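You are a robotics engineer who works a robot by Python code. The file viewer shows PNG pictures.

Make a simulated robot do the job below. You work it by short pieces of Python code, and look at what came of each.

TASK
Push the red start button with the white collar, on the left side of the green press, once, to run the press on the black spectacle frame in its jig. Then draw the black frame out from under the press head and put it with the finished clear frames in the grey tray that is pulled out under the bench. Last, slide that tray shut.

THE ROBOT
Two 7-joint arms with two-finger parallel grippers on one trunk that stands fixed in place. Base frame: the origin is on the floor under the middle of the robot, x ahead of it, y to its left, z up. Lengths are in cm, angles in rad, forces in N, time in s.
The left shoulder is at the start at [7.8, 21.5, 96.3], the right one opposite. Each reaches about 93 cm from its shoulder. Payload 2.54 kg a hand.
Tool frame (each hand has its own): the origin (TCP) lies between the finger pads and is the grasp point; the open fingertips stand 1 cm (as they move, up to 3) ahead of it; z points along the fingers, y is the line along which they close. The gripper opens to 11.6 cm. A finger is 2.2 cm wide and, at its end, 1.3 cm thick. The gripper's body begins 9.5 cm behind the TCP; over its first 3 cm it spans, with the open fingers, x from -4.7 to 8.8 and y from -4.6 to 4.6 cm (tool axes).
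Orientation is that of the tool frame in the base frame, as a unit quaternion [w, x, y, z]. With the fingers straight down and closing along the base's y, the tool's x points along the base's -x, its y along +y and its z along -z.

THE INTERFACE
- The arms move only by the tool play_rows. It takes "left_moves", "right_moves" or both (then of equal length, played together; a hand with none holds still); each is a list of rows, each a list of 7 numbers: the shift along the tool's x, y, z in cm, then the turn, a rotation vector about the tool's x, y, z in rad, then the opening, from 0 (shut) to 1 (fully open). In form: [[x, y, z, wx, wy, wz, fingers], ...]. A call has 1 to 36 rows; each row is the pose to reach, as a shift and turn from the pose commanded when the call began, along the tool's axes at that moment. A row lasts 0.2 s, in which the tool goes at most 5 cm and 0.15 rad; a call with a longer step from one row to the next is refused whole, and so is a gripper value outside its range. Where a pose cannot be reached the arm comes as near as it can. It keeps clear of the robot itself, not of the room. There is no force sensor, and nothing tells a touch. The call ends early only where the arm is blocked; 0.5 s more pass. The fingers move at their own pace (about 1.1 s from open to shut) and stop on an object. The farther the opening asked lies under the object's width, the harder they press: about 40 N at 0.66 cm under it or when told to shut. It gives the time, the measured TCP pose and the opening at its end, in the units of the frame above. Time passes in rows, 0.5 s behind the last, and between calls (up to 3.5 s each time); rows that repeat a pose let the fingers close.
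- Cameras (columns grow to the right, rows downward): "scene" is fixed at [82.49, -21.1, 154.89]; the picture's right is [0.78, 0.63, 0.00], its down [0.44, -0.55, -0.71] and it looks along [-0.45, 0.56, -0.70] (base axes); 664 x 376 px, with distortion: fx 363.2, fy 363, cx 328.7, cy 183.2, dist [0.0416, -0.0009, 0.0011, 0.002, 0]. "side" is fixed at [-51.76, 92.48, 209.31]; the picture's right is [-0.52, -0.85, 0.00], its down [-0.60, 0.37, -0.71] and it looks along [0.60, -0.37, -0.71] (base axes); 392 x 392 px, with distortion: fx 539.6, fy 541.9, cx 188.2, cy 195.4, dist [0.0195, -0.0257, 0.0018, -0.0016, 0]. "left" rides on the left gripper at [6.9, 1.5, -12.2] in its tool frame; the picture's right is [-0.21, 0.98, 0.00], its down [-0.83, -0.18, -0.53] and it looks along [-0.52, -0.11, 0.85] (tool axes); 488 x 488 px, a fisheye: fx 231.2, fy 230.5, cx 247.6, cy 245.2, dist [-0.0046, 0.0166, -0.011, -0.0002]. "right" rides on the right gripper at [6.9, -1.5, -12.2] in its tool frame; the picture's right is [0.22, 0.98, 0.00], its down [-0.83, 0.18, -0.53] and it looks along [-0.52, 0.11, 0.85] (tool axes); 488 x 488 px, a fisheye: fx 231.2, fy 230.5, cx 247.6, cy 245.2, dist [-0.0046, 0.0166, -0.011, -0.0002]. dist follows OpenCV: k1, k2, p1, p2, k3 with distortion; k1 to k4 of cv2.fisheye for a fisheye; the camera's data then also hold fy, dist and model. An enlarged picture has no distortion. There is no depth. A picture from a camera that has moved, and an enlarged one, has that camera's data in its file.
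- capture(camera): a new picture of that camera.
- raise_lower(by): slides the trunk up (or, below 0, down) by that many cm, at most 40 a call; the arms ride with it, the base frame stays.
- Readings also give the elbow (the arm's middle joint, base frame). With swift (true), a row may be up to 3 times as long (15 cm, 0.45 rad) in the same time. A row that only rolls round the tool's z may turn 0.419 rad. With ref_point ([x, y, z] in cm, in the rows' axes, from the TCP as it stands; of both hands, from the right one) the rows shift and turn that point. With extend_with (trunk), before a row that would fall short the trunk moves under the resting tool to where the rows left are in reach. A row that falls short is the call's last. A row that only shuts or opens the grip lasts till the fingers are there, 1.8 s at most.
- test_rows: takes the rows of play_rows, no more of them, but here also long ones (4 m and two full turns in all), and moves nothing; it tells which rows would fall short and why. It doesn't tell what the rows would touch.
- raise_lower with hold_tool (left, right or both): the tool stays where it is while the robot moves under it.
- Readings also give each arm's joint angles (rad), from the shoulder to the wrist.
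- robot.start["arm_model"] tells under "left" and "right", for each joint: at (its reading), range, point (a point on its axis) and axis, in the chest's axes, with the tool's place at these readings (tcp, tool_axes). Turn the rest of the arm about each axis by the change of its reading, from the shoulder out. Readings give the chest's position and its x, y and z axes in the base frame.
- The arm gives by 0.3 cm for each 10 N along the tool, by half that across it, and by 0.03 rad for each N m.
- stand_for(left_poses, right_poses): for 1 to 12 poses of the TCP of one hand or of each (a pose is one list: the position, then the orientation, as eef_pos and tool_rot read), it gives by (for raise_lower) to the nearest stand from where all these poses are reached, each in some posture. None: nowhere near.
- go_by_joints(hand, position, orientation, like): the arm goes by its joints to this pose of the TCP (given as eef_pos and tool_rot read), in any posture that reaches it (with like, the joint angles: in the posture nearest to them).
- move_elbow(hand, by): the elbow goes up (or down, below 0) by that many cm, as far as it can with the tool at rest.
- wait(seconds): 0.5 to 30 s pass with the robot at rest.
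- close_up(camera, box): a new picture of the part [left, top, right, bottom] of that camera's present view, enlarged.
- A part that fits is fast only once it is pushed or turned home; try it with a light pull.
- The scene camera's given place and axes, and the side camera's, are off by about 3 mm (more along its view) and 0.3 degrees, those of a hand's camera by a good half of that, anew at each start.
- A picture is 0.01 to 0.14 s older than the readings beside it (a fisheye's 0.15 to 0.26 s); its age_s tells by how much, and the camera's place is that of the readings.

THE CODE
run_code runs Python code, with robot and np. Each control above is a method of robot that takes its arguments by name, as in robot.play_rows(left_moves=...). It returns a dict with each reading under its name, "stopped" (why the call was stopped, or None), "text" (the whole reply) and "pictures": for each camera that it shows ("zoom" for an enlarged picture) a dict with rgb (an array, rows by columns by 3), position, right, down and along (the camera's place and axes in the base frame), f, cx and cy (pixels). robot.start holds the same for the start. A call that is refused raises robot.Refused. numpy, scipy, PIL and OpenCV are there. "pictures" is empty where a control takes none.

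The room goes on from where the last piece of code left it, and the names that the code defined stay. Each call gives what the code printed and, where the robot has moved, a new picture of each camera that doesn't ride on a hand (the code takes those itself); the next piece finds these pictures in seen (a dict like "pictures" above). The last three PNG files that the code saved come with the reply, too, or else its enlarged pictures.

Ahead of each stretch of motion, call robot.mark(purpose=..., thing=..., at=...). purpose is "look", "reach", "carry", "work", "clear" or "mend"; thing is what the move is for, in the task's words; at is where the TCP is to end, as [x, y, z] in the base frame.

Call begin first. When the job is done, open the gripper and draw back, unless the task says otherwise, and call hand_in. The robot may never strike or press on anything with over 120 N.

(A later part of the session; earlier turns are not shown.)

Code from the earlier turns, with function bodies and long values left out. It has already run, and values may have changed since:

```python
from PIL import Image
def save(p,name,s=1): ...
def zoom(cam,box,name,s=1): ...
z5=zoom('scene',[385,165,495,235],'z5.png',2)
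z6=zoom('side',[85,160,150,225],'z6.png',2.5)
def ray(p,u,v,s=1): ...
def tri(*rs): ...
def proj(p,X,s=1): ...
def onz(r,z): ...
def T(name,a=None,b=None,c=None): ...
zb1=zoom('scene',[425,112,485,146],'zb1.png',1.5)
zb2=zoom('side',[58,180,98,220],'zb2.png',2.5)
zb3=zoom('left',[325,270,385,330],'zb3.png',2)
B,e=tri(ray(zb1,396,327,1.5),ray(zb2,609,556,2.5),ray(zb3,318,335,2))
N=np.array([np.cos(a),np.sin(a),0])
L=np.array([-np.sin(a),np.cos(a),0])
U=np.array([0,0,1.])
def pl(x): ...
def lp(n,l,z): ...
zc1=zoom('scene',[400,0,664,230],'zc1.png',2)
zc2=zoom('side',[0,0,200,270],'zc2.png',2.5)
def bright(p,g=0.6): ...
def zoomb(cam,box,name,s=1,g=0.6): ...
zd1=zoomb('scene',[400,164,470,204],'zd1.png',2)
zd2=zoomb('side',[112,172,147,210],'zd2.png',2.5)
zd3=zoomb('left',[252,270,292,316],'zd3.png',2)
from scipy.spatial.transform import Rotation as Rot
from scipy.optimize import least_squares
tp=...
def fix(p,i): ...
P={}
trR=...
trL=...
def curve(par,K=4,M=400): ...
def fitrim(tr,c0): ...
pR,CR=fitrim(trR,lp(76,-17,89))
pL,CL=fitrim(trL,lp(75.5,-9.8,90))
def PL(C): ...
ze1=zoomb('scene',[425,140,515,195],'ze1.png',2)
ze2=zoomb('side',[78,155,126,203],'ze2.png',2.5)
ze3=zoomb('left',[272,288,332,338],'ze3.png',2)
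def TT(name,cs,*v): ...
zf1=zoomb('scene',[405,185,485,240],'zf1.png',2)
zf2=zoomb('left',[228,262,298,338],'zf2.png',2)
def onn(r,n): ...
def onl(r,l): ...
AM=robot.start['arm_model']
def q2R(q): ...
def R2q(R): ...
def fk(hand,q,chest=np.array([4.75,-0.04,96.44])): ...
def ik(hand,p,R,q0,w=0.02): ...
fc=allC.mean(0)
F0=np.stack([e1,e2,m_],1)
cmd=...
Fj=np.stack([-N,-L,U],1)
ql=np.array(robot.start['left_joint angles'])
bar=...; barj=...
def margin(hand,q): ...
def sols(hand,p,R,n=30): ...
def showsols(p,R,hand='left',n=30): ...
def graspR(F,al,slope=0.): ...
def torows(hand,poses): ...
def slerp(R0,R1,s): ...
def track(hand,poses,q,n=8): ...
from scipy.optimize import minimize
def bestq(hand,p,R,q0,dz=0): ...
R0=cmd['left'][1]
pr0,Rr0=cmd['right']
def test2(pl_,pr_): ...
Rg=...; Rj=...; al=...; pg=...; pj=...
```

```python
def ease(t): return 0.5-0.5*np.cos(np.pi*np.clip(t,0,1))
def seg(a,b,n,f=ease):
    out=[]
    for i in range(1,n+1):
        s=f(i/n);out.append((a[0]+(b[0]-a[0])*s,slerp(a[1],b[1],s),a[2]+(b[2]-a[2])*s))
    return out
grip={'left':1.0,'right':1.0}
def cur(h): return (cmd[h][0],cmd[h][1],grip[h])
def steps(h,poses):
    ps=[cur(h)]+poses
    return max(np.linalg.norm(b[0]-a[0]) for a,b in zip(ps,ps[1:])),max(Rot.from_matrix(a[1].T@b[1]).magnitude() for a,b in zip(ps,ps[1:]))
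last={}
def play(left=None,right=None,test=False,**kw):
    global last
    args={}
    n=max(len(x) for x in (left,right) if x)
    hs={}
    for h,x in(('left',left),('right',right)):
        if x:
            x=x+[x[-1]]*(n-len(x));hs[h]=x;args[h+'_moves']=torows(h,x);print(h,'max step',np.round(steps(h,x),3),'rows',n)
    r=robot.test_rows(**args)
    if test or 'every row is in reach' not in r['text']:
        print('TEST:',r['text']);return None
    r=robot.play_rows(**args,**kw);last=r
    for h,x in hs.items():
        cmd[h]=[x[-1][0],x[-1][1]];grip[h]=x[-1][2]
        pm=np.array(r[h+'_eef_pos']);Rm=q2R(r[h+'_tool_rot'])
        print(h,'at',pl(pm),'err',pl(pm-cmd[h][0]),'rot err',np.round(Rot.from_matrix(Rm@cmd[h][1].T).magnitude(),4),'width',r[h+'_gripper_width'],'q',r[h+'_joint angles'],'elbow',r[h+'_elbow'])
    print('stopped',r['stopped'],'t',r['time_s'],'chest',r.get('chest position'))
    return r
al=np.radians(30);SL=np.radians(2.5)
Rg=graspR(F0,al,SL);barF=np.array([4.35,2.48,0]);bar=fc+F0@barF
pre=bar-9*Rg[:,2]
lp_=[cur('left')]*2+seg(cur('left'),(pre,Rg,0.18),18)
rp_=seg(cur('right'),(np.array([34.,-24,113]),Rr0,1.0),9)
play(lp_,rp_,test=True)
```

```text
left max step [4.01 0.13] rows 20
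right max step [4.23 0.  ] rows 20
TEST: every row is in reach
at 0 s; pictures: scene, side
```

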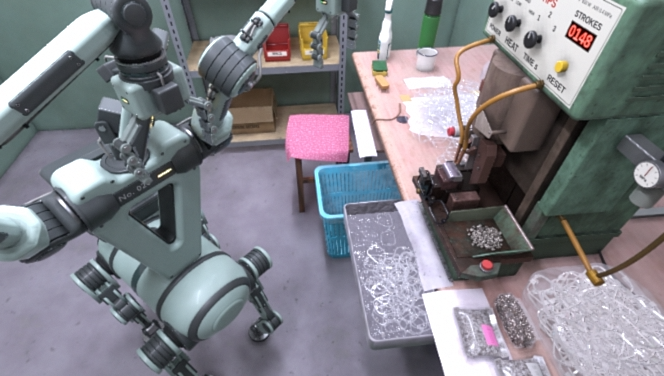

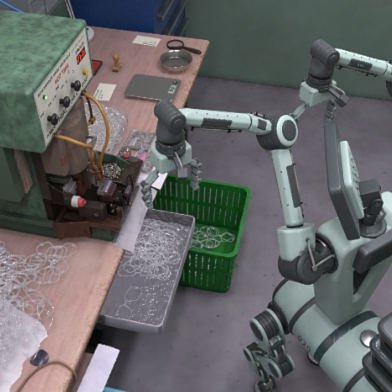

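```python
robot.mark(purpose='reach',thing='black spectacle frame (hanging off its seat on the jig)',at=[float(v) for v in bar-2*Rg[:,2]])
r=play(lp_,rp_)
h1=robot.capture(camera='left')['pictures']['left'];save(h1,'h1.png',2)
print({k:v for k,v in h1.items() if k!='rgb'})
g1=zoomb('scene',[370,160,490,260],'g1.png',2,0.8)
g2=zoomb('side',[110,150,180,220],'g2.png',2.5,0.8)
```

```text
left max step [4.01 0.13] rows 20
right max step [4.23 0.  ] rows 20
left at [ 70.97 -24.47  91.32] err [-0.04 -0.13  0.03] rot err 0.0048 width 2.1 q [0.956, -0.281, 0.065, 1.166, 1.433, 1.66, 2.257] elbow [36.63, 12.05, 78.69]
right at [  7.03 -41.01 113.11] err [-0.04 -0.    0.11] rot err 0.0 width 11.6 q [2.95, 0.829, -2.096, 1.717, -0.625, 2.011, -2.281] elbow [13.57, -46.39, 120.89]
stopped None t 4.4 chest [4.75, -0.04, 96.42]
{'position': array([61.04, 21.51, 96.9 ]), 'right': array([0.53, 0.1 , 0.84]), 'down': array([ 0.69, -0.62, -0.37]), 'along': array([ 0.49,  0.78, -0.4 ]), 'f': 231.2, 'cx': 247.6, 'cy': 245.2, 'fy': 230.5, 'dist': array([-0.  ,  0.02, -0.01, -0.  ]), 'model': 'fisheye', 'age_s': 0.218}
g1.png (377, 664, 3) 1371.2 -46.9 87.6
g2.png (392, 392, 3) 3026.1 437.9 253.9
at 4 s; pictures: scene, side, h1.png, g1.png, g2.png
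```

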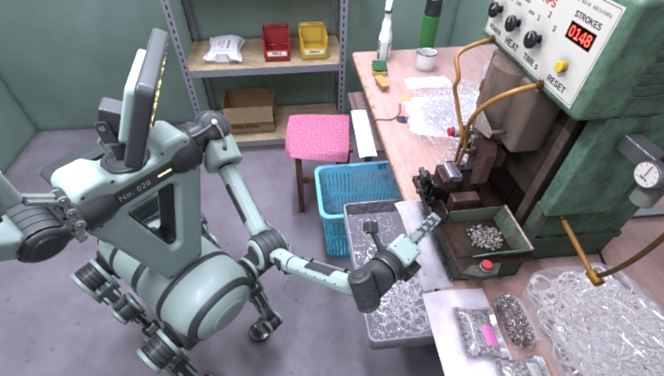

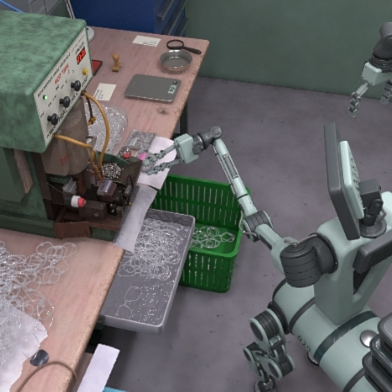

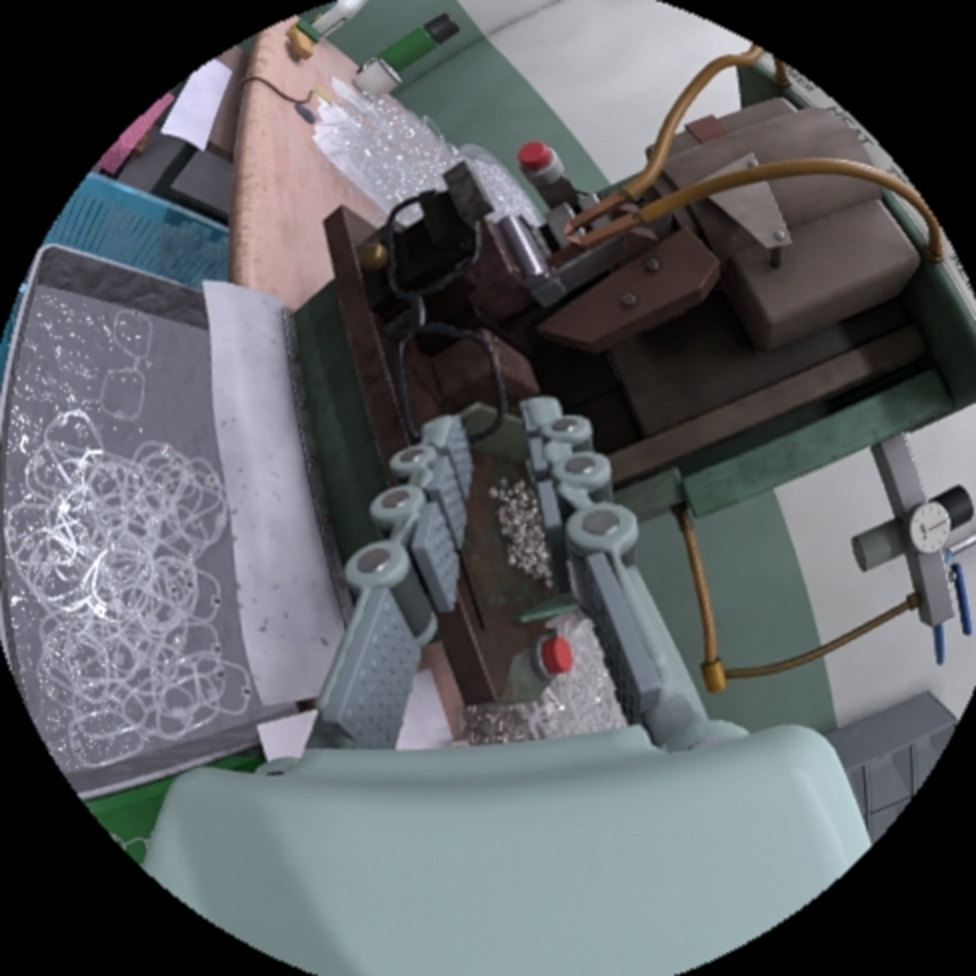

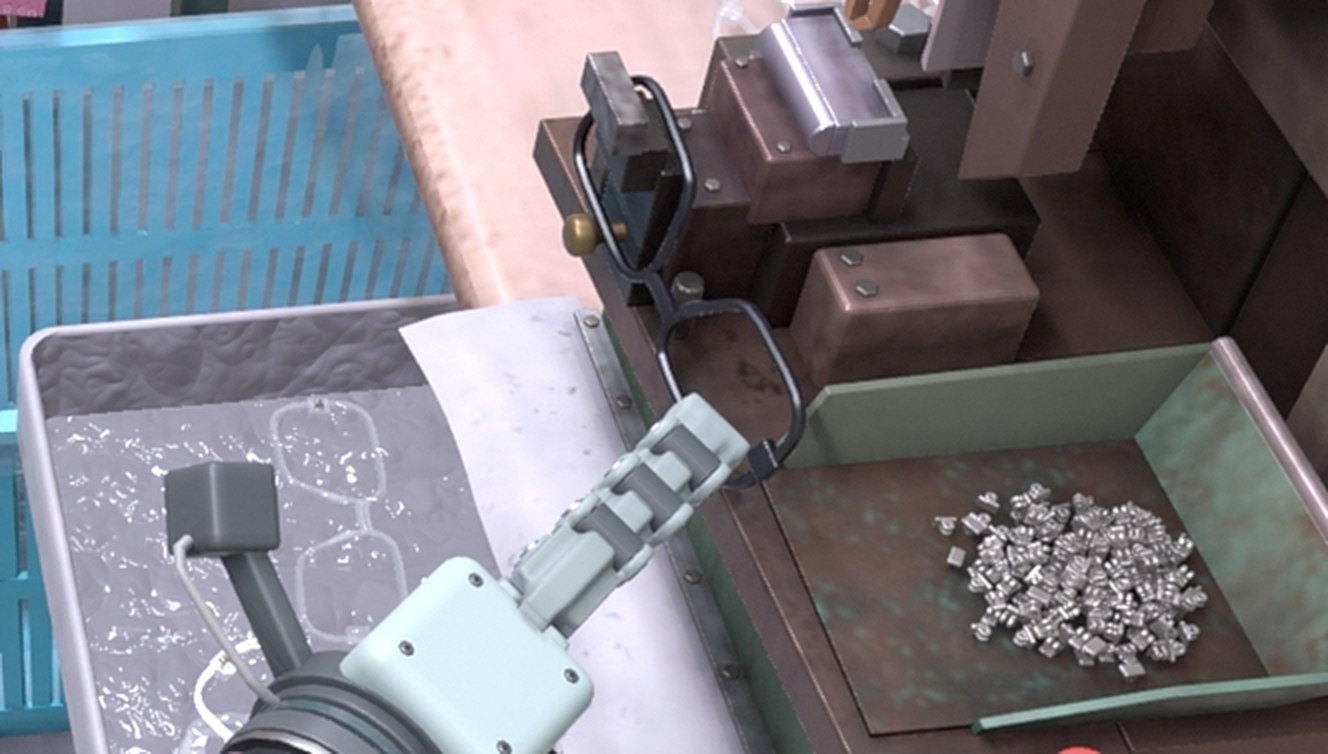

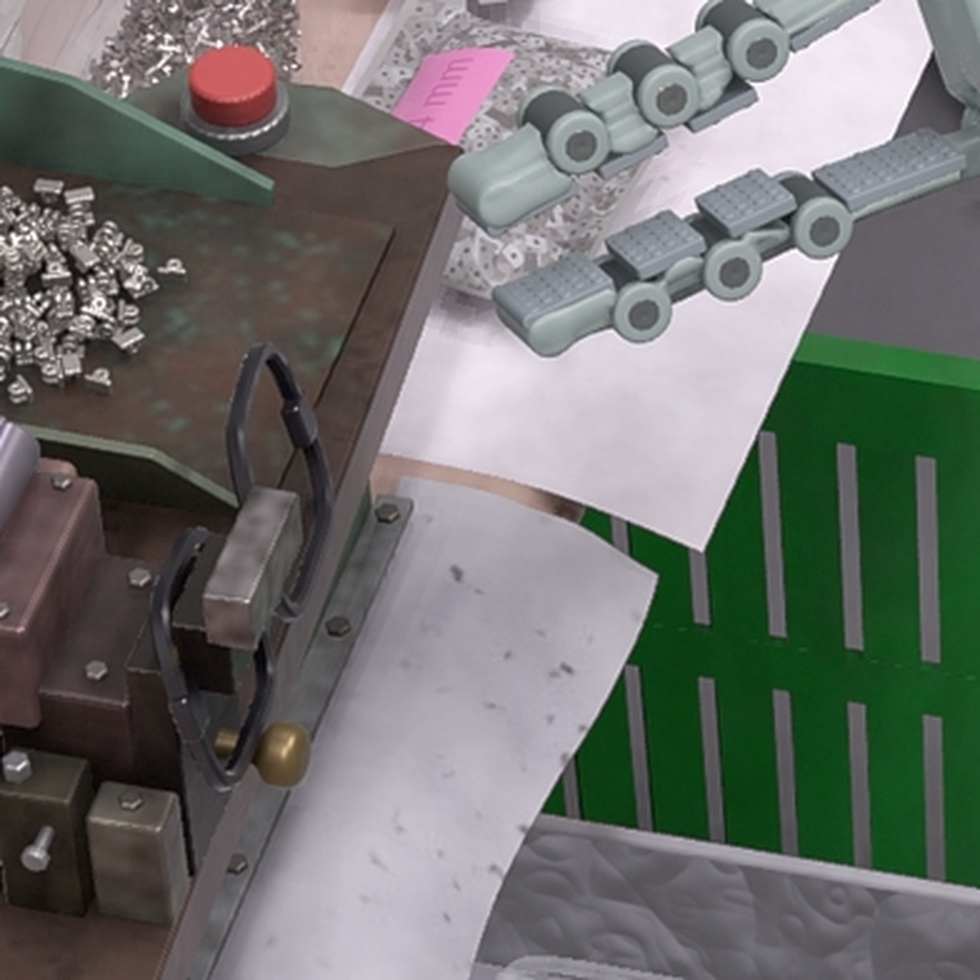

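```python
from PIL import ImageDraw
def overlay(p,s,name,curves=(),pts=(),g=0.6):
    im=Image.fromarray(bright(p,g));im=im.resize((int(im.width*s),int(im.height*s)),Image.LANCZOS);d=ImageDraw.Draw(im)
    for C in curves:
        for u,v in proj(p,C,s): d.ellipse([u-1,v-1,u+1,v+1],fill=(0,255,0))
    for X in pts:
        u,v=proj(p,X,s)[0];d.line([u-5,v,u+5,v],fill=(255,0,0));d.line([u,v-5,u,v+5],fill=(255,0,0))
    im.save(name)
h2=robot.close_up(camera='left',box=[165,65,305,205])['pictures']['zoom']
overlay(h2,2,'h2.png',[CL[::6],CR[::6]],[P[k] for k in('capLF','capRF','capRB','knob','b3','fence R front top outer','fence R back top outer','fence L front top outer','tip')]+[B])
h3=zoomb('left',[190,150,310,270],'h3.png',2)
g3=zoomb('side',[136,148,166,178],'g3.png',2.5,0.8)
```

```text
h3.png (488, 488, 3) 864.7 233.5 390.7
g3.png (392, 392, 3) 7058.2 682.0 618.0
at 4 s; pictures: h2.png, h3.png, g3.png
```

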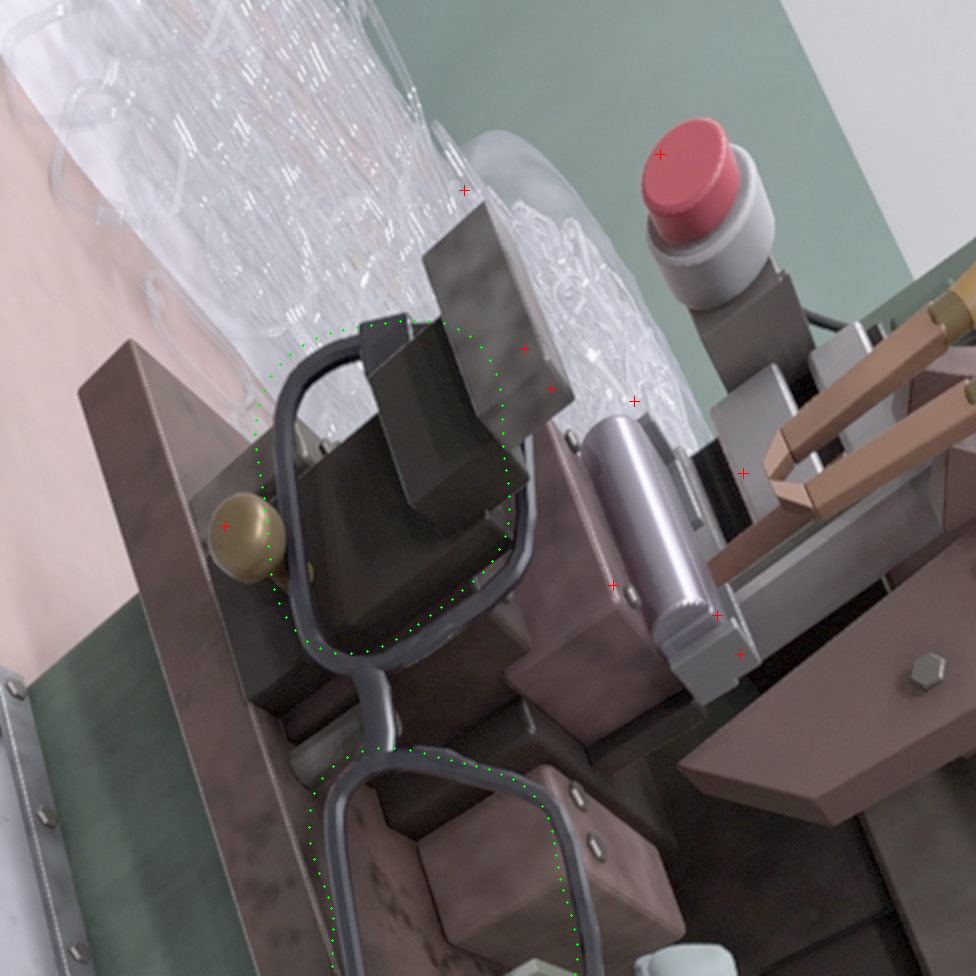

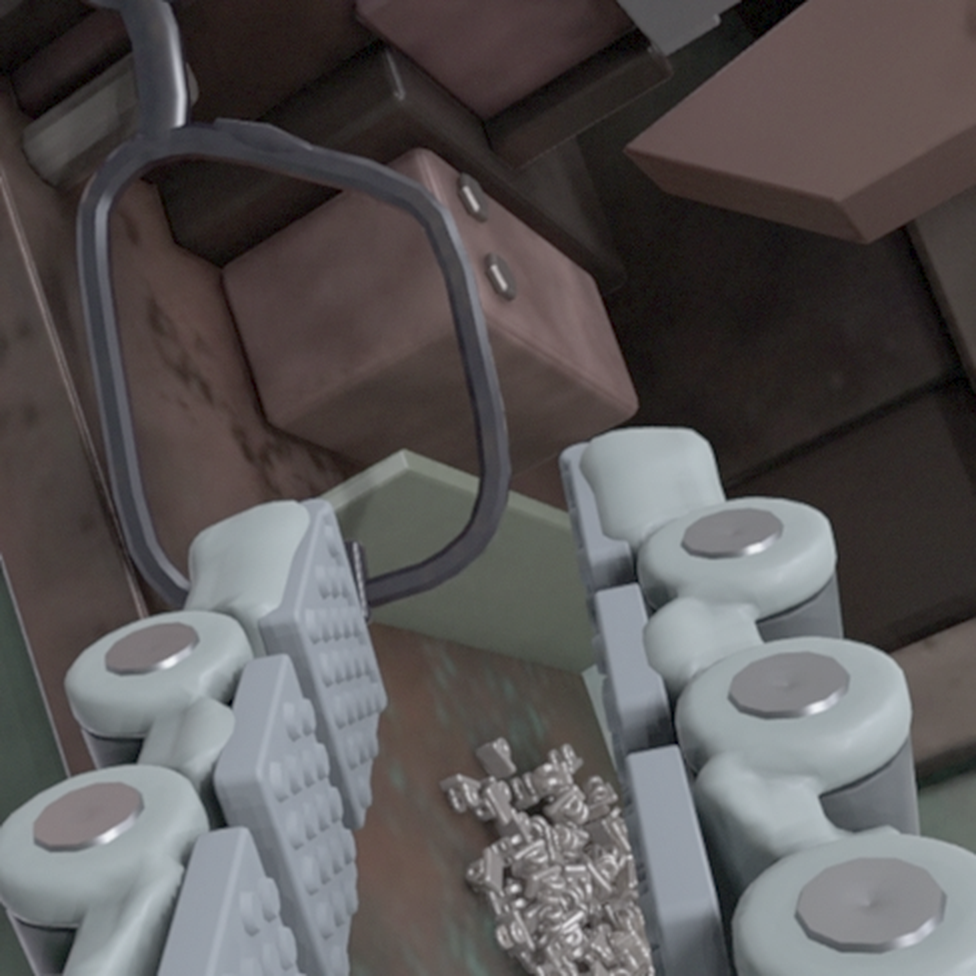

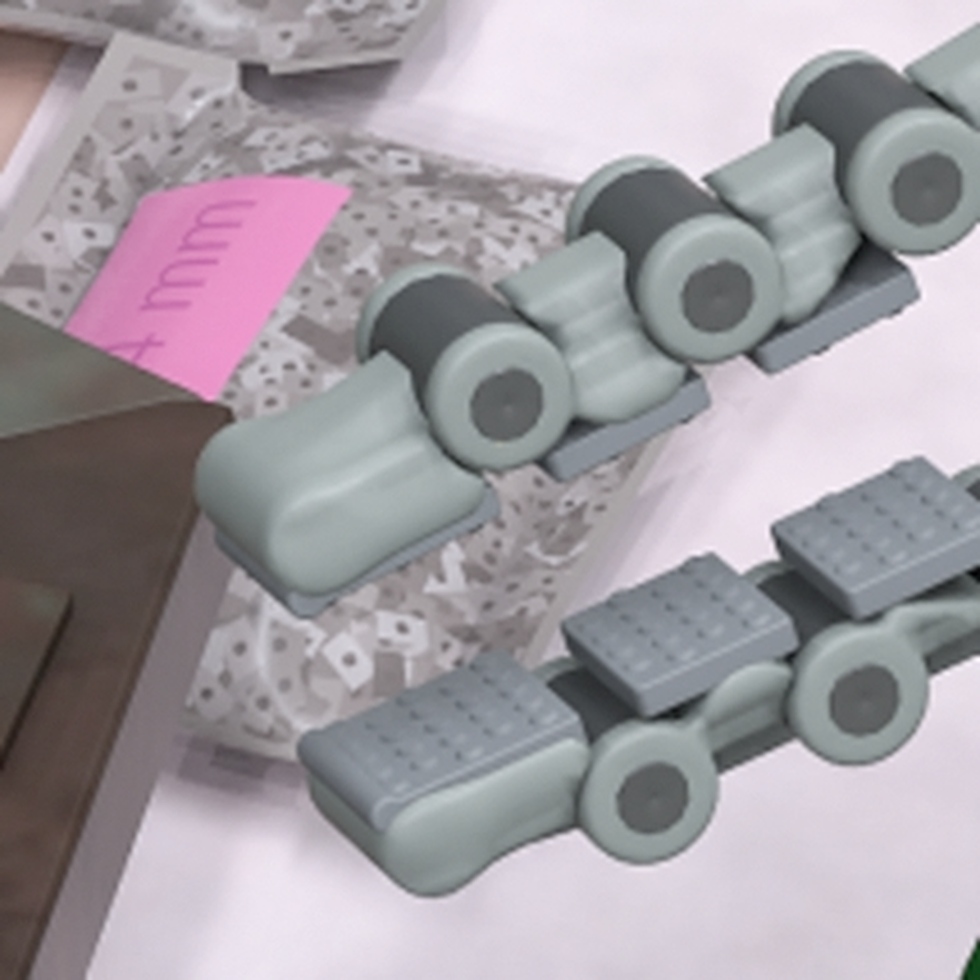

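```python
def toolpose(r,h='left'): return np.array(r[h+'_eef_pos'],float),q2R(r[h+'_tool_rot'])
TP0=toolpose(robot.start);TP1=toolpose(last)
def camR(p): return np.stack([p['right'],p['down'],p['along']],1)
def adj(p,d):
    # d: 6 numbers in the camera's own axes
    q=dict(p);R=camR(p);q['position']=np.array(p['position'])+R@d[:3]
    R2=R@Rot.from_rotvec(d[3:]).as_matrix();q['right'],q['down'],q['along']=R2.T;return q
obs=[] # (point, camera id, picture, scale, u, v, pose id)
def add(name,cid,p,s,uv,pid=None):
    if uv: obs.append((name,cid,p,s,np.array(uv,float),pid))
for k in ['capLF','capLB','capRB','capRF','b1','b3','b4','b2','knob','pegRB','pegLB','capLFlow','capRFlow']:
    for cid,p,s,uv in zip(('scene','side','left'),(zd1,zd2,zd3),(2,2.5,2),tp[k]): add(k,cid,p,s,uv,0 if cid=='left' else None)
for k,v in {'fence L front top outer':((356,279),(513,735),(538,316)),'fence L back top outer':((443,276),(397,724),(638,345)),'fence R back top outer':((565,496),None,(376,577)),'nest top front L':((338,311),(545,742),(503,296)),'nest top front R':((441,501),(660,506),(281,497)),'redblock LF':((228,383),(685,820),(373,183)),'redblock RF':((314,566),(790,598),(176,379))}.items():
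    for cid,p,s,uv in zip(('scene','side','left'),(ze1,ze2,ze3),(2,2.5,2),v): add(k,cid,p,s,uv,0 if cid=='left' else None)
P['btn']=B
add('btn','scene',zb1,1.5,(396,327));add('btn','side',zb2,2.5,(609,556));add('btn','left',zb3,2,(318,335),0)
for k in ['pink bolt','wall kink','hose L root','hose R root','tray RF']: pass
add('pink bolt','scene',zf1,2,(827,179));add('pink bolt','left',zf2,2,(728,589),0)
add('hose L root','scene',zc1,2,(738,128));add('hose L root','side',zc2,2.5,(260,493))
add('hose R root','scene',zc1,2,(892,278));add('hose R root','side',zc2,2.5,(363,336))
add('strip end bolt','side',z6,2.5,(794,400));add('strip end bolt','left',zf2,2,(243,447),0)
for k,uv in {'capLF':(485,201),'capRF':(546,360),'capRB':(573,398),'capLFlow':(423,259),'capRFlow':(477,415),'knob':(247,538),'btn':(685,166),'b3':(634,596),'fence R back top outer':(761,663),'pink bolt':(599,847),'pegRB':(528,479),'redblock RF':(617,602)}.items(): add(k,'left',h2,2,uv,1)
# finger points, symmetric in the tool frame: name, side(+1/-1)
fobs=[]
for nm,sg,uh,ug in [('j1',-1,(151,648),(652,797)),('j2',-1,(88,815),(863,699)),('j1',1,(731,531),(507,403)),('j2',1,(789,684),(717,295)),('j3',1,(871,905),(926,188))]:
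    fobs.append((nm,sg,'left',h3,2,np.array(uh,float),1));fobs.append((nm,sg,'side',g3,2.5,np.array(ug,float),1))
TPS={0:TP0,1:TP1}
def BA(verbose=True):
    global D,PB,FP,DP
    names=sorted({o[0] for o in obs});fn=sorted({o[0] for o in fobs});npz=len(TPS)
    x0=np.r_[np.zeros(18+6*npz),np.concatenate([P[k] for k in names]),np.concatenate([[1.1,2.0,-1.] for k in fn])]
    def unpack(x):
        D={'scene':x[0:6],'side':x[6:12],'left':x[12:18]};DP={i:x[18+6*i:24+6*i] for i in range(npz)};o=18+6*npz
        PB={k:x[o+3*i:o+3+3*i] for i,k in enumerate(names)};o+=3*len(names)
        FP={k:x[o+3*i:o+3+3*i] for i,k in enumerate(fn)}
        return D,DP,PB,FP
    def res(x):
        D,DP,PB,FP=unpack(x);out=[];cache={}
        def cam(cid,p,pid):
            if id(p) not in cache:
                q=adj(p,D[cid])
                if cid=='left':
                    t,R=TPS[pid];dR=Rot.from_rotvec(DP[pid][3:]).as_matrix()
                    q['position']=t+DP[pid][:3]+dR@(q['position']-t);q['right'],q['down'],q['along']=(dR@camR(q)).T
                cache[id(p)]=q
            return cache[id(p)]
        for k,cid,p,s,uv,pid in obs: out.append((proj(cam(cid,p,pid),PB[k],s)[0]-uv)/2.0)
        for k,sg,cid,p,s,uv,pid in fobs:
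            t,R=TPS[pid];X=t+DP[pid][:3]+Rot.from_rotvec(DP[pid][3:]).as_matrix()@R@(FP[k]*[1,sg,1])
            out.append((proj(cam(cid,p,pid),X,s)[0]-uv)/2.0)
        for cid,sp,sr in(('scene',.3,.0052),('side',.3,.0052),('left',.17,.003)):
            out.append(D[cid][:3]/(sp*np.array([1,1,1.6])));out.append(D[cid][3:]/sr)
        for i in DP: out.append(DP[i][:3]/.06);out.append(DP[i][3:]/.002)
        for k in FP: out.append([(FP[k][0]-1.12)/.15])
        return np.concatenate(out)
    r=least_squares(res,x0,loss='soft_l1',x_scale='jac')
    D,DP,PB,FP=unpack(r.x)
    if verbose:
        print('rms px',2*np.sqrt(np.mean(r.fun[:2*len(obs)+2*len(fobs)]**2)))
        for k in D: print(k,D[k][:3],np.degrees(D[k][3:]))
        for k in DP: print('pose',k,DP[k][:3],np.degrees(DP[k][3:]))
        for k in ['capLF','capRF','capRB','knob','btn','fence L back top outer','fence R back top outer','nest top front L','nest top front R']: print(k,pl(PB[k]),'shift',pl(PB[k]-P[k]))
        print(FP)
BA()
def cal(p,cid,pid=None):
    q=adj(p,D[cid])
    if cid=='left' and pid is not None:
        t,R=TPS[pid];dR=Rot.from_rotvec(DP[pid][3:]).as_matrix()
        q['position']=t+DP[pid][:3]+dR@(q['position']-t);q['right'],q['down'],q['along']=(dR@camR(q)).T
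    return q
def intool(X,pid):
    t,R=TPS[pid];return (Rot.from_rotvec(DP[pid][3:]).as_matrix()@R).T@(X-t-DP[pid][:3])
for nm,uh,ug in(('low tip',(327,503),(385,800)),('low base',(298,622),(580,722)),('up tip',(562,452),(300,615)),('up base',(595,570),(497,517)),('low tip far',(386,705),(300,738)),('low pad2 front',(290,657),(640,690))):
    x,e=tri(ray(cal(h3,'left',1),*uh,2),ray(cal(g3,'side'),*ug,2.5));print(nm,intool(x,1),e)
```

```text
rms px 1.1309953028185575
scene [-0.21  0.08 -0.31] [0.06 0.28 0.03]
side [-0.17 -0.63  0.73] [-0.12  0.05  0.1 ]
left [-0.08 -0.02  0.08] [ 0.05 -0.32 -0.04]
pose 0 [-0.03  0.02 -0.02] [ 0.07 -0.04  0.02]
pose 1 [ 0.02 -0.01  0.01] [-0.16  0.    0.31]
capLF [73.85 -8.03 93.9 ] shift [ 0.02 -0.23  0.05]
capRF [ 73.86 -11.52  93.89] shift [ 0.01 -0.23  0.05]
capRB [ 74.82 -11.51  93.88] shift [ 0.01 -0.23  0.05]
knob [74.2  -9.94 87.15] shift [ 0.02 -0.25  0.05]
btn [84.11  1.63 96.96] shift [ 0.05 -0.28  0.06]
fence L back top outer [83.02 -6.65 94.18] shift [ 0.02 -0.24  0.05]
fence R back top outer [ 83.   -12.73  94.23] shift [ 0.01 -0.25  0.07]
nest top front L [80.89 -7.11 93.91] shift [ 0.02 -0.25  0.06]
nest top front R [ 80.91 -12.35  93.92] shift [ 0.01 -0.25  0.04]
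{'j1': array([ 1.16,  2.31, -0.08]), 'j2': array([ 1.15,  2.38, -2.47]), 'j3': array([ 1.14,  2.44, -4.88])}
low tip [ 1.03 -1.09  2.47] [0.02 0.02]
low base [ 0.96 -1.25  0.31] [0.03 0.03]
up tip [0.99 1.12 2.6 ] [0.05 0.05]
up base [0.89 1.18 0.35] [0.05 0.05]
low tip far [-1.19 -1.12  2.57] [0.01 0.01]
low pad2 front [ 0.99 -1.22 -0.37] [0.02 0.02]
at 4 s; pictures: none, as the robot has not moved
```

```python
SH=np.mean([PB[k]-P[k] for k in ['capLF','capRF','capRB','knob','nest top front L']],0)
KF=6
def shape(f,M=360):
    t=np.linspace(0,2*np.pi,M,endpoint=False)
    r=f[1]+sum(f[2*k-2]*np.cos(k*t)+f[2*k-1]*np.sin(k*t) for k in range(2,KF+1))
    return np.stack([f[0]+r*np.cos(t),r*np.sin(t),0*t],1)
views=[]
for tr,sg in((trR,1),(trL,-1)):
    for key,cid,p in(('a','scene',z5 if sg==1 else zd1),('b','side',zd2),('c','left',zd3)):
        views.append((sg,cal(p,cid,0 if cid=='left' else None),tr[key][1],np.array(tr[key][2],float)))
views.append((1,cal(h3,'left',1),2,np.array([(180,143),(130,160),(100,195),(93,260),(100,340),(113,430),(128,500),(148,560),(175,595),(380,592),(430,575),(470,548),(492,505),(494,450),(486,380),(468,300),(447,230),(420,195),(370,177),(300,158),(230,142)],float)))
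views.append((-1,cal(h2,'left',1),2,np.array([(355,347),(320,363),(293,387),(284,420),(286,480),(293,550),(303,610),(322,645),(350,662),(390,656),(440,630),(490,598),(518,572),(528,530),(529,490),(529,450)],float)))
def segdist(uv,pts):
    a_=uv;b_=np.roll(uv,-1,0);d=b_-a_
    t=np.clip(((pts[:,None]-a_)*d).sum(2)/((d*d).sum(1)+1e-9),0,1)
    return np.linalg.norm(pts[:,None]-(a_+t[...,None]*d),axis=2).min(1)
def fres(x,views,f=None):
    c=x[:3];R=Rot.from_rotvec(x[3:6]).as_matrix();Sx=shape(x[6:] if f is None else f,180);out=[]
    for sg,cam,s,pts in views:
        C=c+(Sx*[sg,1,1])@R.T
        out.append(segdist(proj(cam,C,s),pts)*np.linalg.norm(c-cam['position'])/(cam['f']*s))
    return np.concatenate(out)
x0=np.r_[fc+SH,Rot.from_matrix(F0).as_rotvec(),4.1,2.85,0.3,np.zeros(2*KF-3)]
rr=least_squares(fres,x0,args=(views,),x_scale=0.1)
print('rms',np.sqrt(np.mean(rr.fun**2)))
fc=rr.x[:3];F0=Rot.from_rotvec(rr.x[3:6]).as_matrix();fshape=rr.x[6:];RIM=shape(fshape)
print(pl(fc),PL(F0.T));print(RIM[::10,:2].T)
top=RIM[(RIM[:,1]>1.5)&(abs(RIM[:,0]-4.35)<1.3)];print('top bar',np.polyfit(top[:,0]-4.35,top[:,1],2))
print(RIM.min(0),RIM.max(0))
FR=np.vstack([RIM,RIM*[-1,1,1]])
overlay(cal(h2,'left',1),2,'o1.png',[fc+FR[::6]@F0.T],[PB[k] for k in PB])
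overlay(cal(zd1,'scene'),2,'o2.png',[fc+FR[::6]@F0.T])
cc=[(cal(zd1,'scene'),2),(cal(zd2,'side'),2.5),(cal(h2,'left',1),2)]
TT('peg RF low',cc,(456,404),None,(413,507))
TT('plate RF low',cc,(473,690),None,(247,698))
TT('plate RF top',cc,(561,353),None,(487,512))
TT('peg LF low',cc,None,(417,711),(368,375))
```

```text
rms 0.0443336159478961
[ 76.16 -13.91  88.91] [[ 0.14 -0.95 -0.27]
 [ 0.34 -0.21  0.92]
 [-0.93 -0.22  0.3 ]]
[[ 7.06  7.05  7.01  6.88  6.59  6.14  5.62  5.09  4.6   4.15  3.72  3.27  2.8   2.36  2.    1.75  1.57  1.4   1.19  1.    0.95  1.15  1.6   2.18
   2.77  3.29  3.74  4.15  4.57  5.    5.48  5.99  6.48  6.84  7.03  7.07]
 [ 0.    0.51  1.04  1.58  2.04  2.37  2.53  2.56  2.53  2.49  2.46  2.43  2.34  2.14  1.81  1.39  0.94  0.49  0.   -0.56 -1.17 -1.73 -2.15 -2.35
  -2.4  -2.38 -2.35 -2.34 -2.34 -2.33 -2.3  -2.19 -1.95 -1.55 -1.05 -0.51]]
top bar [-0.02  0.06  2.51]
[ 0.94 -2.4   0.  ] [7.07 2.56 0.  ]
peg RF low [ 74.61 -11.36  90.53] [0.06 0.06]
plate RF low [ 75.78 -11.54  85.07] [0.02 0.02]
plate RF top [ 75.82 -11.38  91.44] [0.01 0.01]
peg LF low [74.59 -8.37 90.54] [0.02 0.02]
at 4 s; pictures: o1.png, o2.png
```

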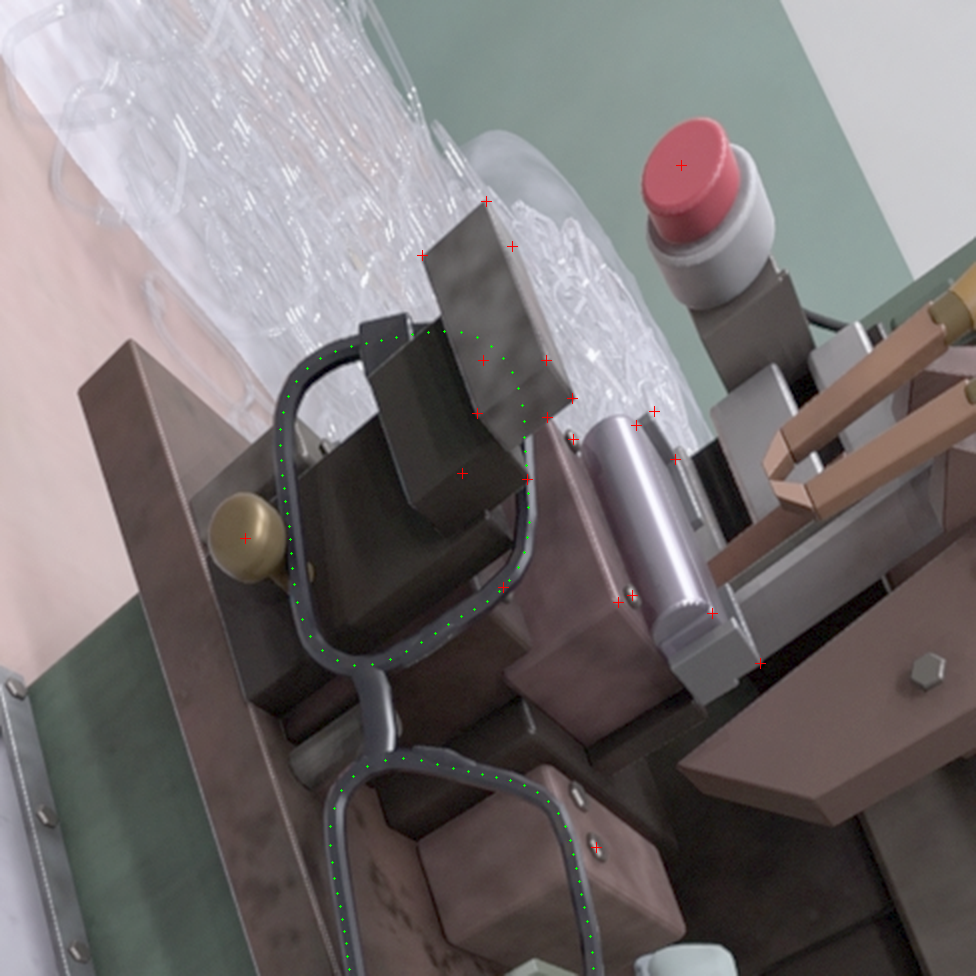

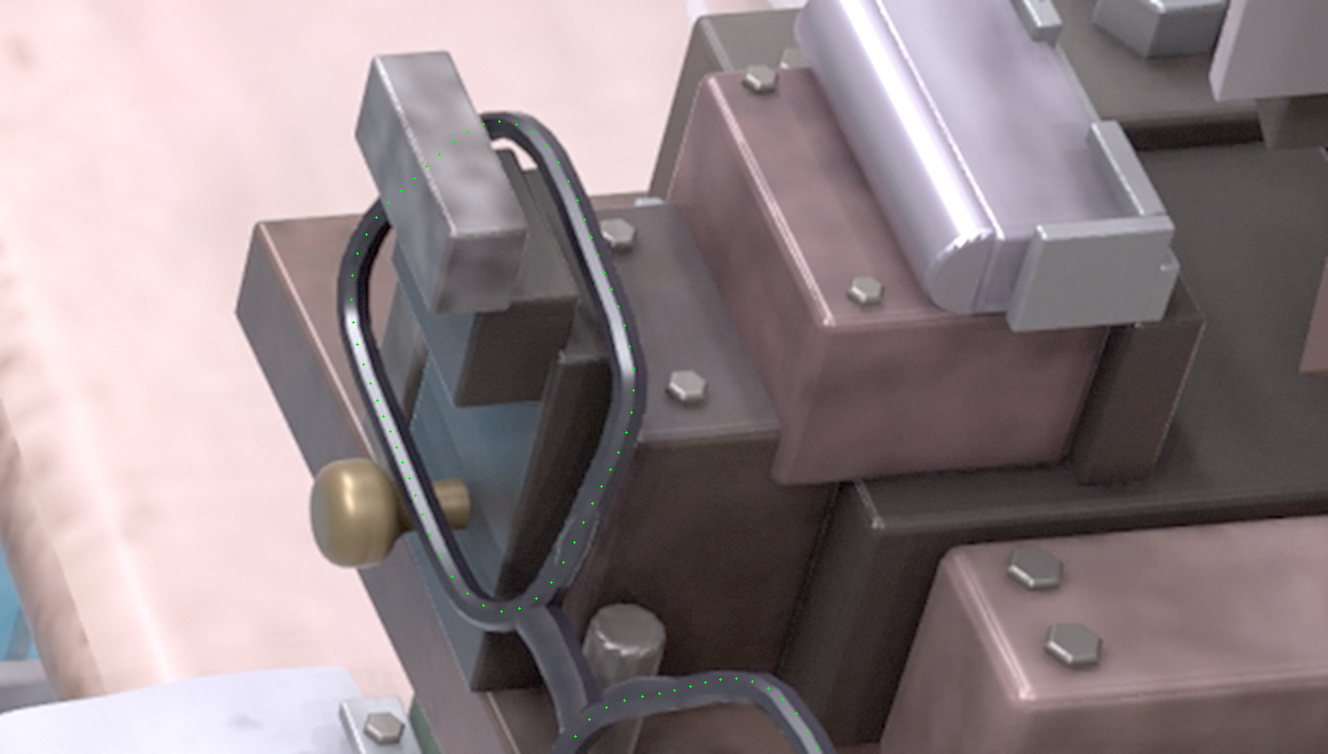

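```python
k1=zoomb('left',[198,148,242,184],'k1.png',2)
k2=zoomb('scene',[417,185,453,220],'k2.png',2)
k3=zoomb('side',[122,174,146,198],'k3.png',2.5)
```

```text
k1.png (488, 488, 3) 1820.5 477.5 907.0
k2.png (377, 664, 3) 3921.3 -808.7 -18.6
k3.png (392, 392, 3) 8284.7 1027.5 339.8
at 4 s; pictures: k1.png, k2.png, k3.png
```

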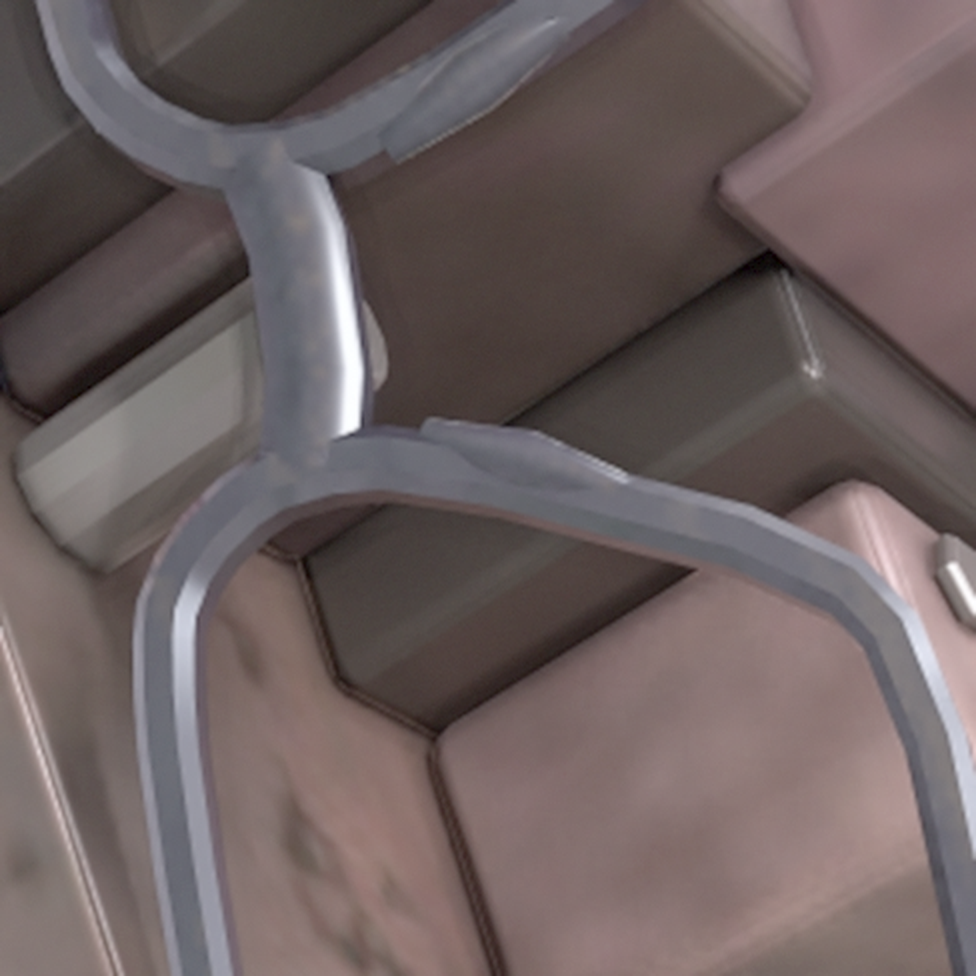

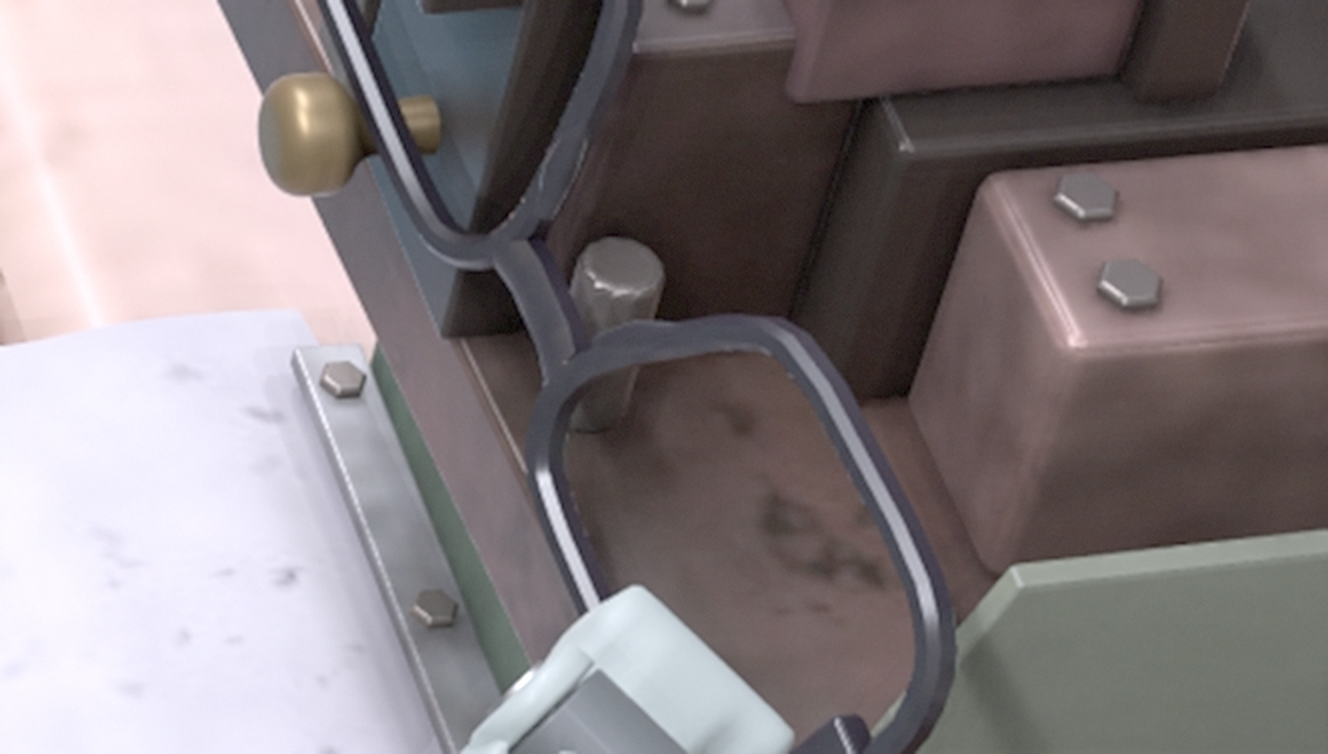

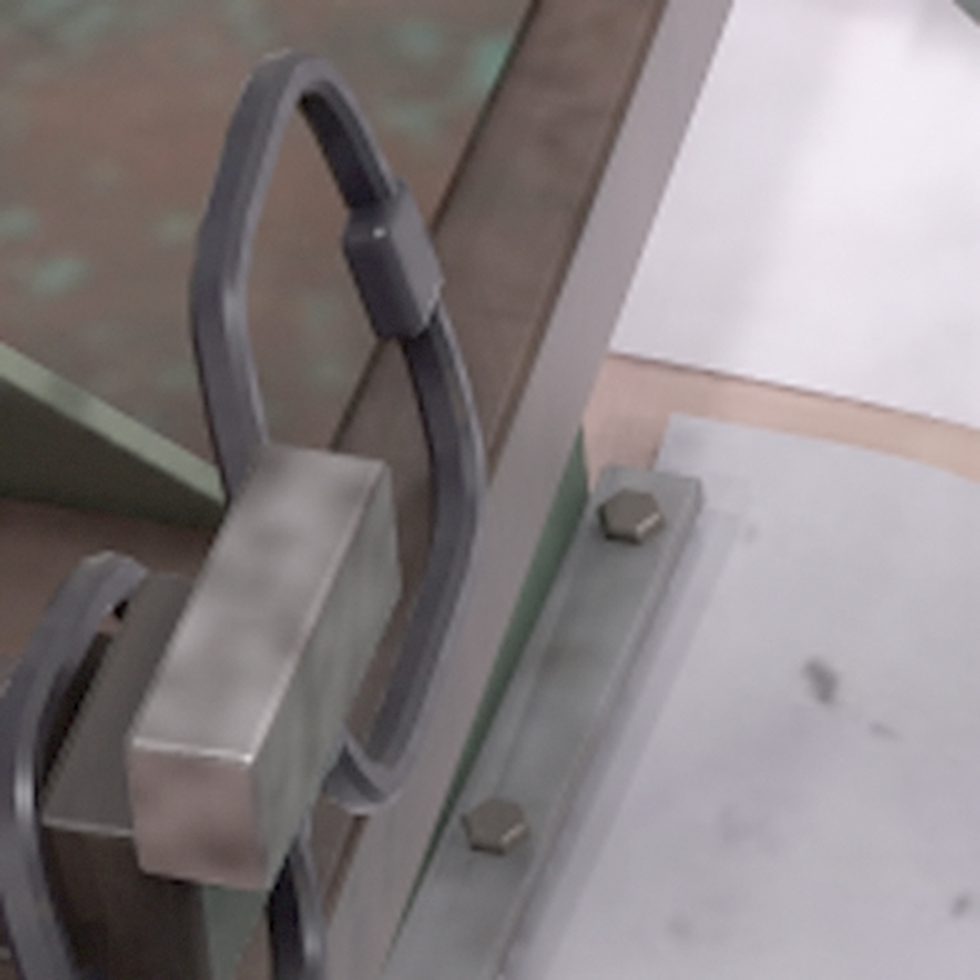

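```python
M_=np.stack([N,L,U],1)
boxes={'cap':([73.85,-11.52,92.45],[74.83,-8.0,93.9]),'peg':([74.58,-11.35,90.53],[75.87,-8.38,92.45]),'plate':([75.8,-11.48,85],[76.8,-8.0,91.44]),
'stem':([74.6,-10.2,86.9],[75.8,-9.7,87.4]),'knob':([73.7,-10.45,86.6],[74.6,-9.4,87.7]),'pin':([76.4,-13.9,85],[77.3,-13.1,88.2]),'bed':([75.4,-34,83],[95,-2,85.0]),
'mid':([76.8,-11.9,85],[79,-7.6,90.45]),'red':([78.95,-12.35,90],[83,-7.25,92.6]),'nest':([80.2,-12.4,92.6],[82.8,-7.05,93.9]),
'fL':([81.22,-6.98,92.7],[83.0,-6.68,94.24]),'fR':([81.22,-12.73,92.7],[83,-12.43,94.24]),'fB':([82.72,-12.73,92.7],[83,-6.68,94.24]),'tips':([81.7,-10.5,95.75],[82.8,-8.9,101])}
def boxd(Q,b):
    lo,hi=np.array(b[0]),np.array(b[1]);d=np.maximum(lo-Q,Q-hi)
    return np.linalg.norm(np.maximum(d,0),axis=1)+np.minimum(d.max(1),0)
br=np.array([[x,-1.15,0] for x in np.linspace(-.9,.9,7)])
padp=np.array([[sg*x,y,0] for sg in(1,-1) for x in(6.55,7.05) for y in(-.3,.3)])
FP_=np.vstack([FR[::4],br,padp]);RAD=0.23
def clear(c,F,detail=False):
    Q=(c+FP_@F.T)@M_
    d={k:boxd(Q,b).min()-RAD for k,b in boxes.items()}
    return d if detail else min(d.values())
print({k:round(float(v),2) for k,v in clear(fc,F0,True).items()})
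cA=np.array([-4.1,0,0])
def posefrom(x):
    F=Rot.from_rotvec(M_@x[3:6]).as_matrix()@F0
    return fc+F0@cA+M_@x[:3]-F@cA,F
def pathclear(xs,n=8):
    out=[]
    for a_,b_ in zip(xs,xs[1:]):
        out.append([clear(*posefrom(a_+(b_-a_)*s)) for s in np.linspace(0,1,n+1)[1:]])
    return np.array(out)
def cost(v):
    xs=[np.zeros(6),v[:6],v[6:12],np.r_[-4.0,v[7:12]]]
    c=pathclear(xs,6)
    c[0]+=np.linspace(.3,0,6)
    return np.log(np.exp(-c*15).sum())/15+0.15*(v[3:6]@v[3:6]+v[9:12]@v[9:12])
v0=np.r_[0,0,1.2,0,0,0,0,0,2.2,0,0,0]
rs=minimize(cost,v0,method='Powell',options={'maxiter':6,'xtol':1e-2,'ftol':1e-3})
v=rs.x;print(v[:6],v[6:]);XS=[np.zeros(6),v[:6],v[6:12],np.r_[-4.0,v[7:12]]];print(pathclear(XS))
print('plain',pathclear([np.zeros(6),np.r_[0,0,2.2,0,0,0],np.r_[-4,0,2.2,0,0,0]]))
```

```text
{'cap': 0.8, 'peg': 0.06, 'plate': 0.2, 'stem': 0.01, 'knob': 0.02, 'pin': 0.36, 'bed': 0.08, 'mid': 0.54, 'red': 2.14, 'nest': 3.47, 'fL': 5.09, 'fR': 4.55, 'fB': 5.98, 'tips': 5.98}
[ 0.25  0.38  1.17 -0.3   0.09 -0.01] [-3.53  0.23  6.04 -0.01  0.01 -0.04]
[[0.09 0.16 0.28 0.4  0.45 0.5  0.53 0.53]
 [0.57 0.38 0.46 0.53 0.73 1.02 1.46 1.93]
 [1.98 2.03 2.08 2.13 2.18 2.23 2.28 2.33]]
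plain [[ 0.12  0.28  0.37  0.43  0.4   0.38  0.16 -0.09]
 [ 0.05  0.05  0.05 -0.03 -0.03  0.11  0.57  1.06]]
at 4 s; pictures: none, as the robot has not moved
```

```python
SL=0.058
Rg=graspR(F0,al,SL);barF=np.array([4.35,2.50,0]);bar=fc+F0@barF
pg=bar-1.5*Rg[:,2]+0.06*Rg[:,1]
print(pl(pg),Rg.T@(cmd['left'][0]-pg))
r=play(seg(cur('left'),(pg,Rg,0.18),7))
TPS[2]=toolpose(r);DP[2]=DP[1]*0
h4=robot.close_up(camera='left',box=[170,100,330,260])['pictures']['zoom']
overlay(cal(h4,'left',2),2,'h4.png',[fc+FR[::6]@F0.T],[PB[k] for k in ('capLF','capRF','knob','btn','pink bolt')])
g4=robot.close_up(camera='side',box=[110,162,156,208])['pictures']['zoom']
overlay(cal(g4,'side'),2.5,'g4.png',[fc+FR[::6]@F0.T])
```

```text
[ 76.53 -19.59  90.33] [ 0.18 -0.23 -7.34]
left max step [1.64 0.  ] rows 7
left at [ 76.45 -19.59  90.25] err [-0.09 -0.   -0.08] rot err 0.0078 width 2.1 q [0.941, -0.175, 0.126, 1.196, 1.51, 1.559, 2.243] elbow [37.05, 15.4, 77.38]
stopped None t 6.2 chest [4.75, -0.04, 96.47]
at 6 s; pictures: scene, side, h4.png, g4.png
```

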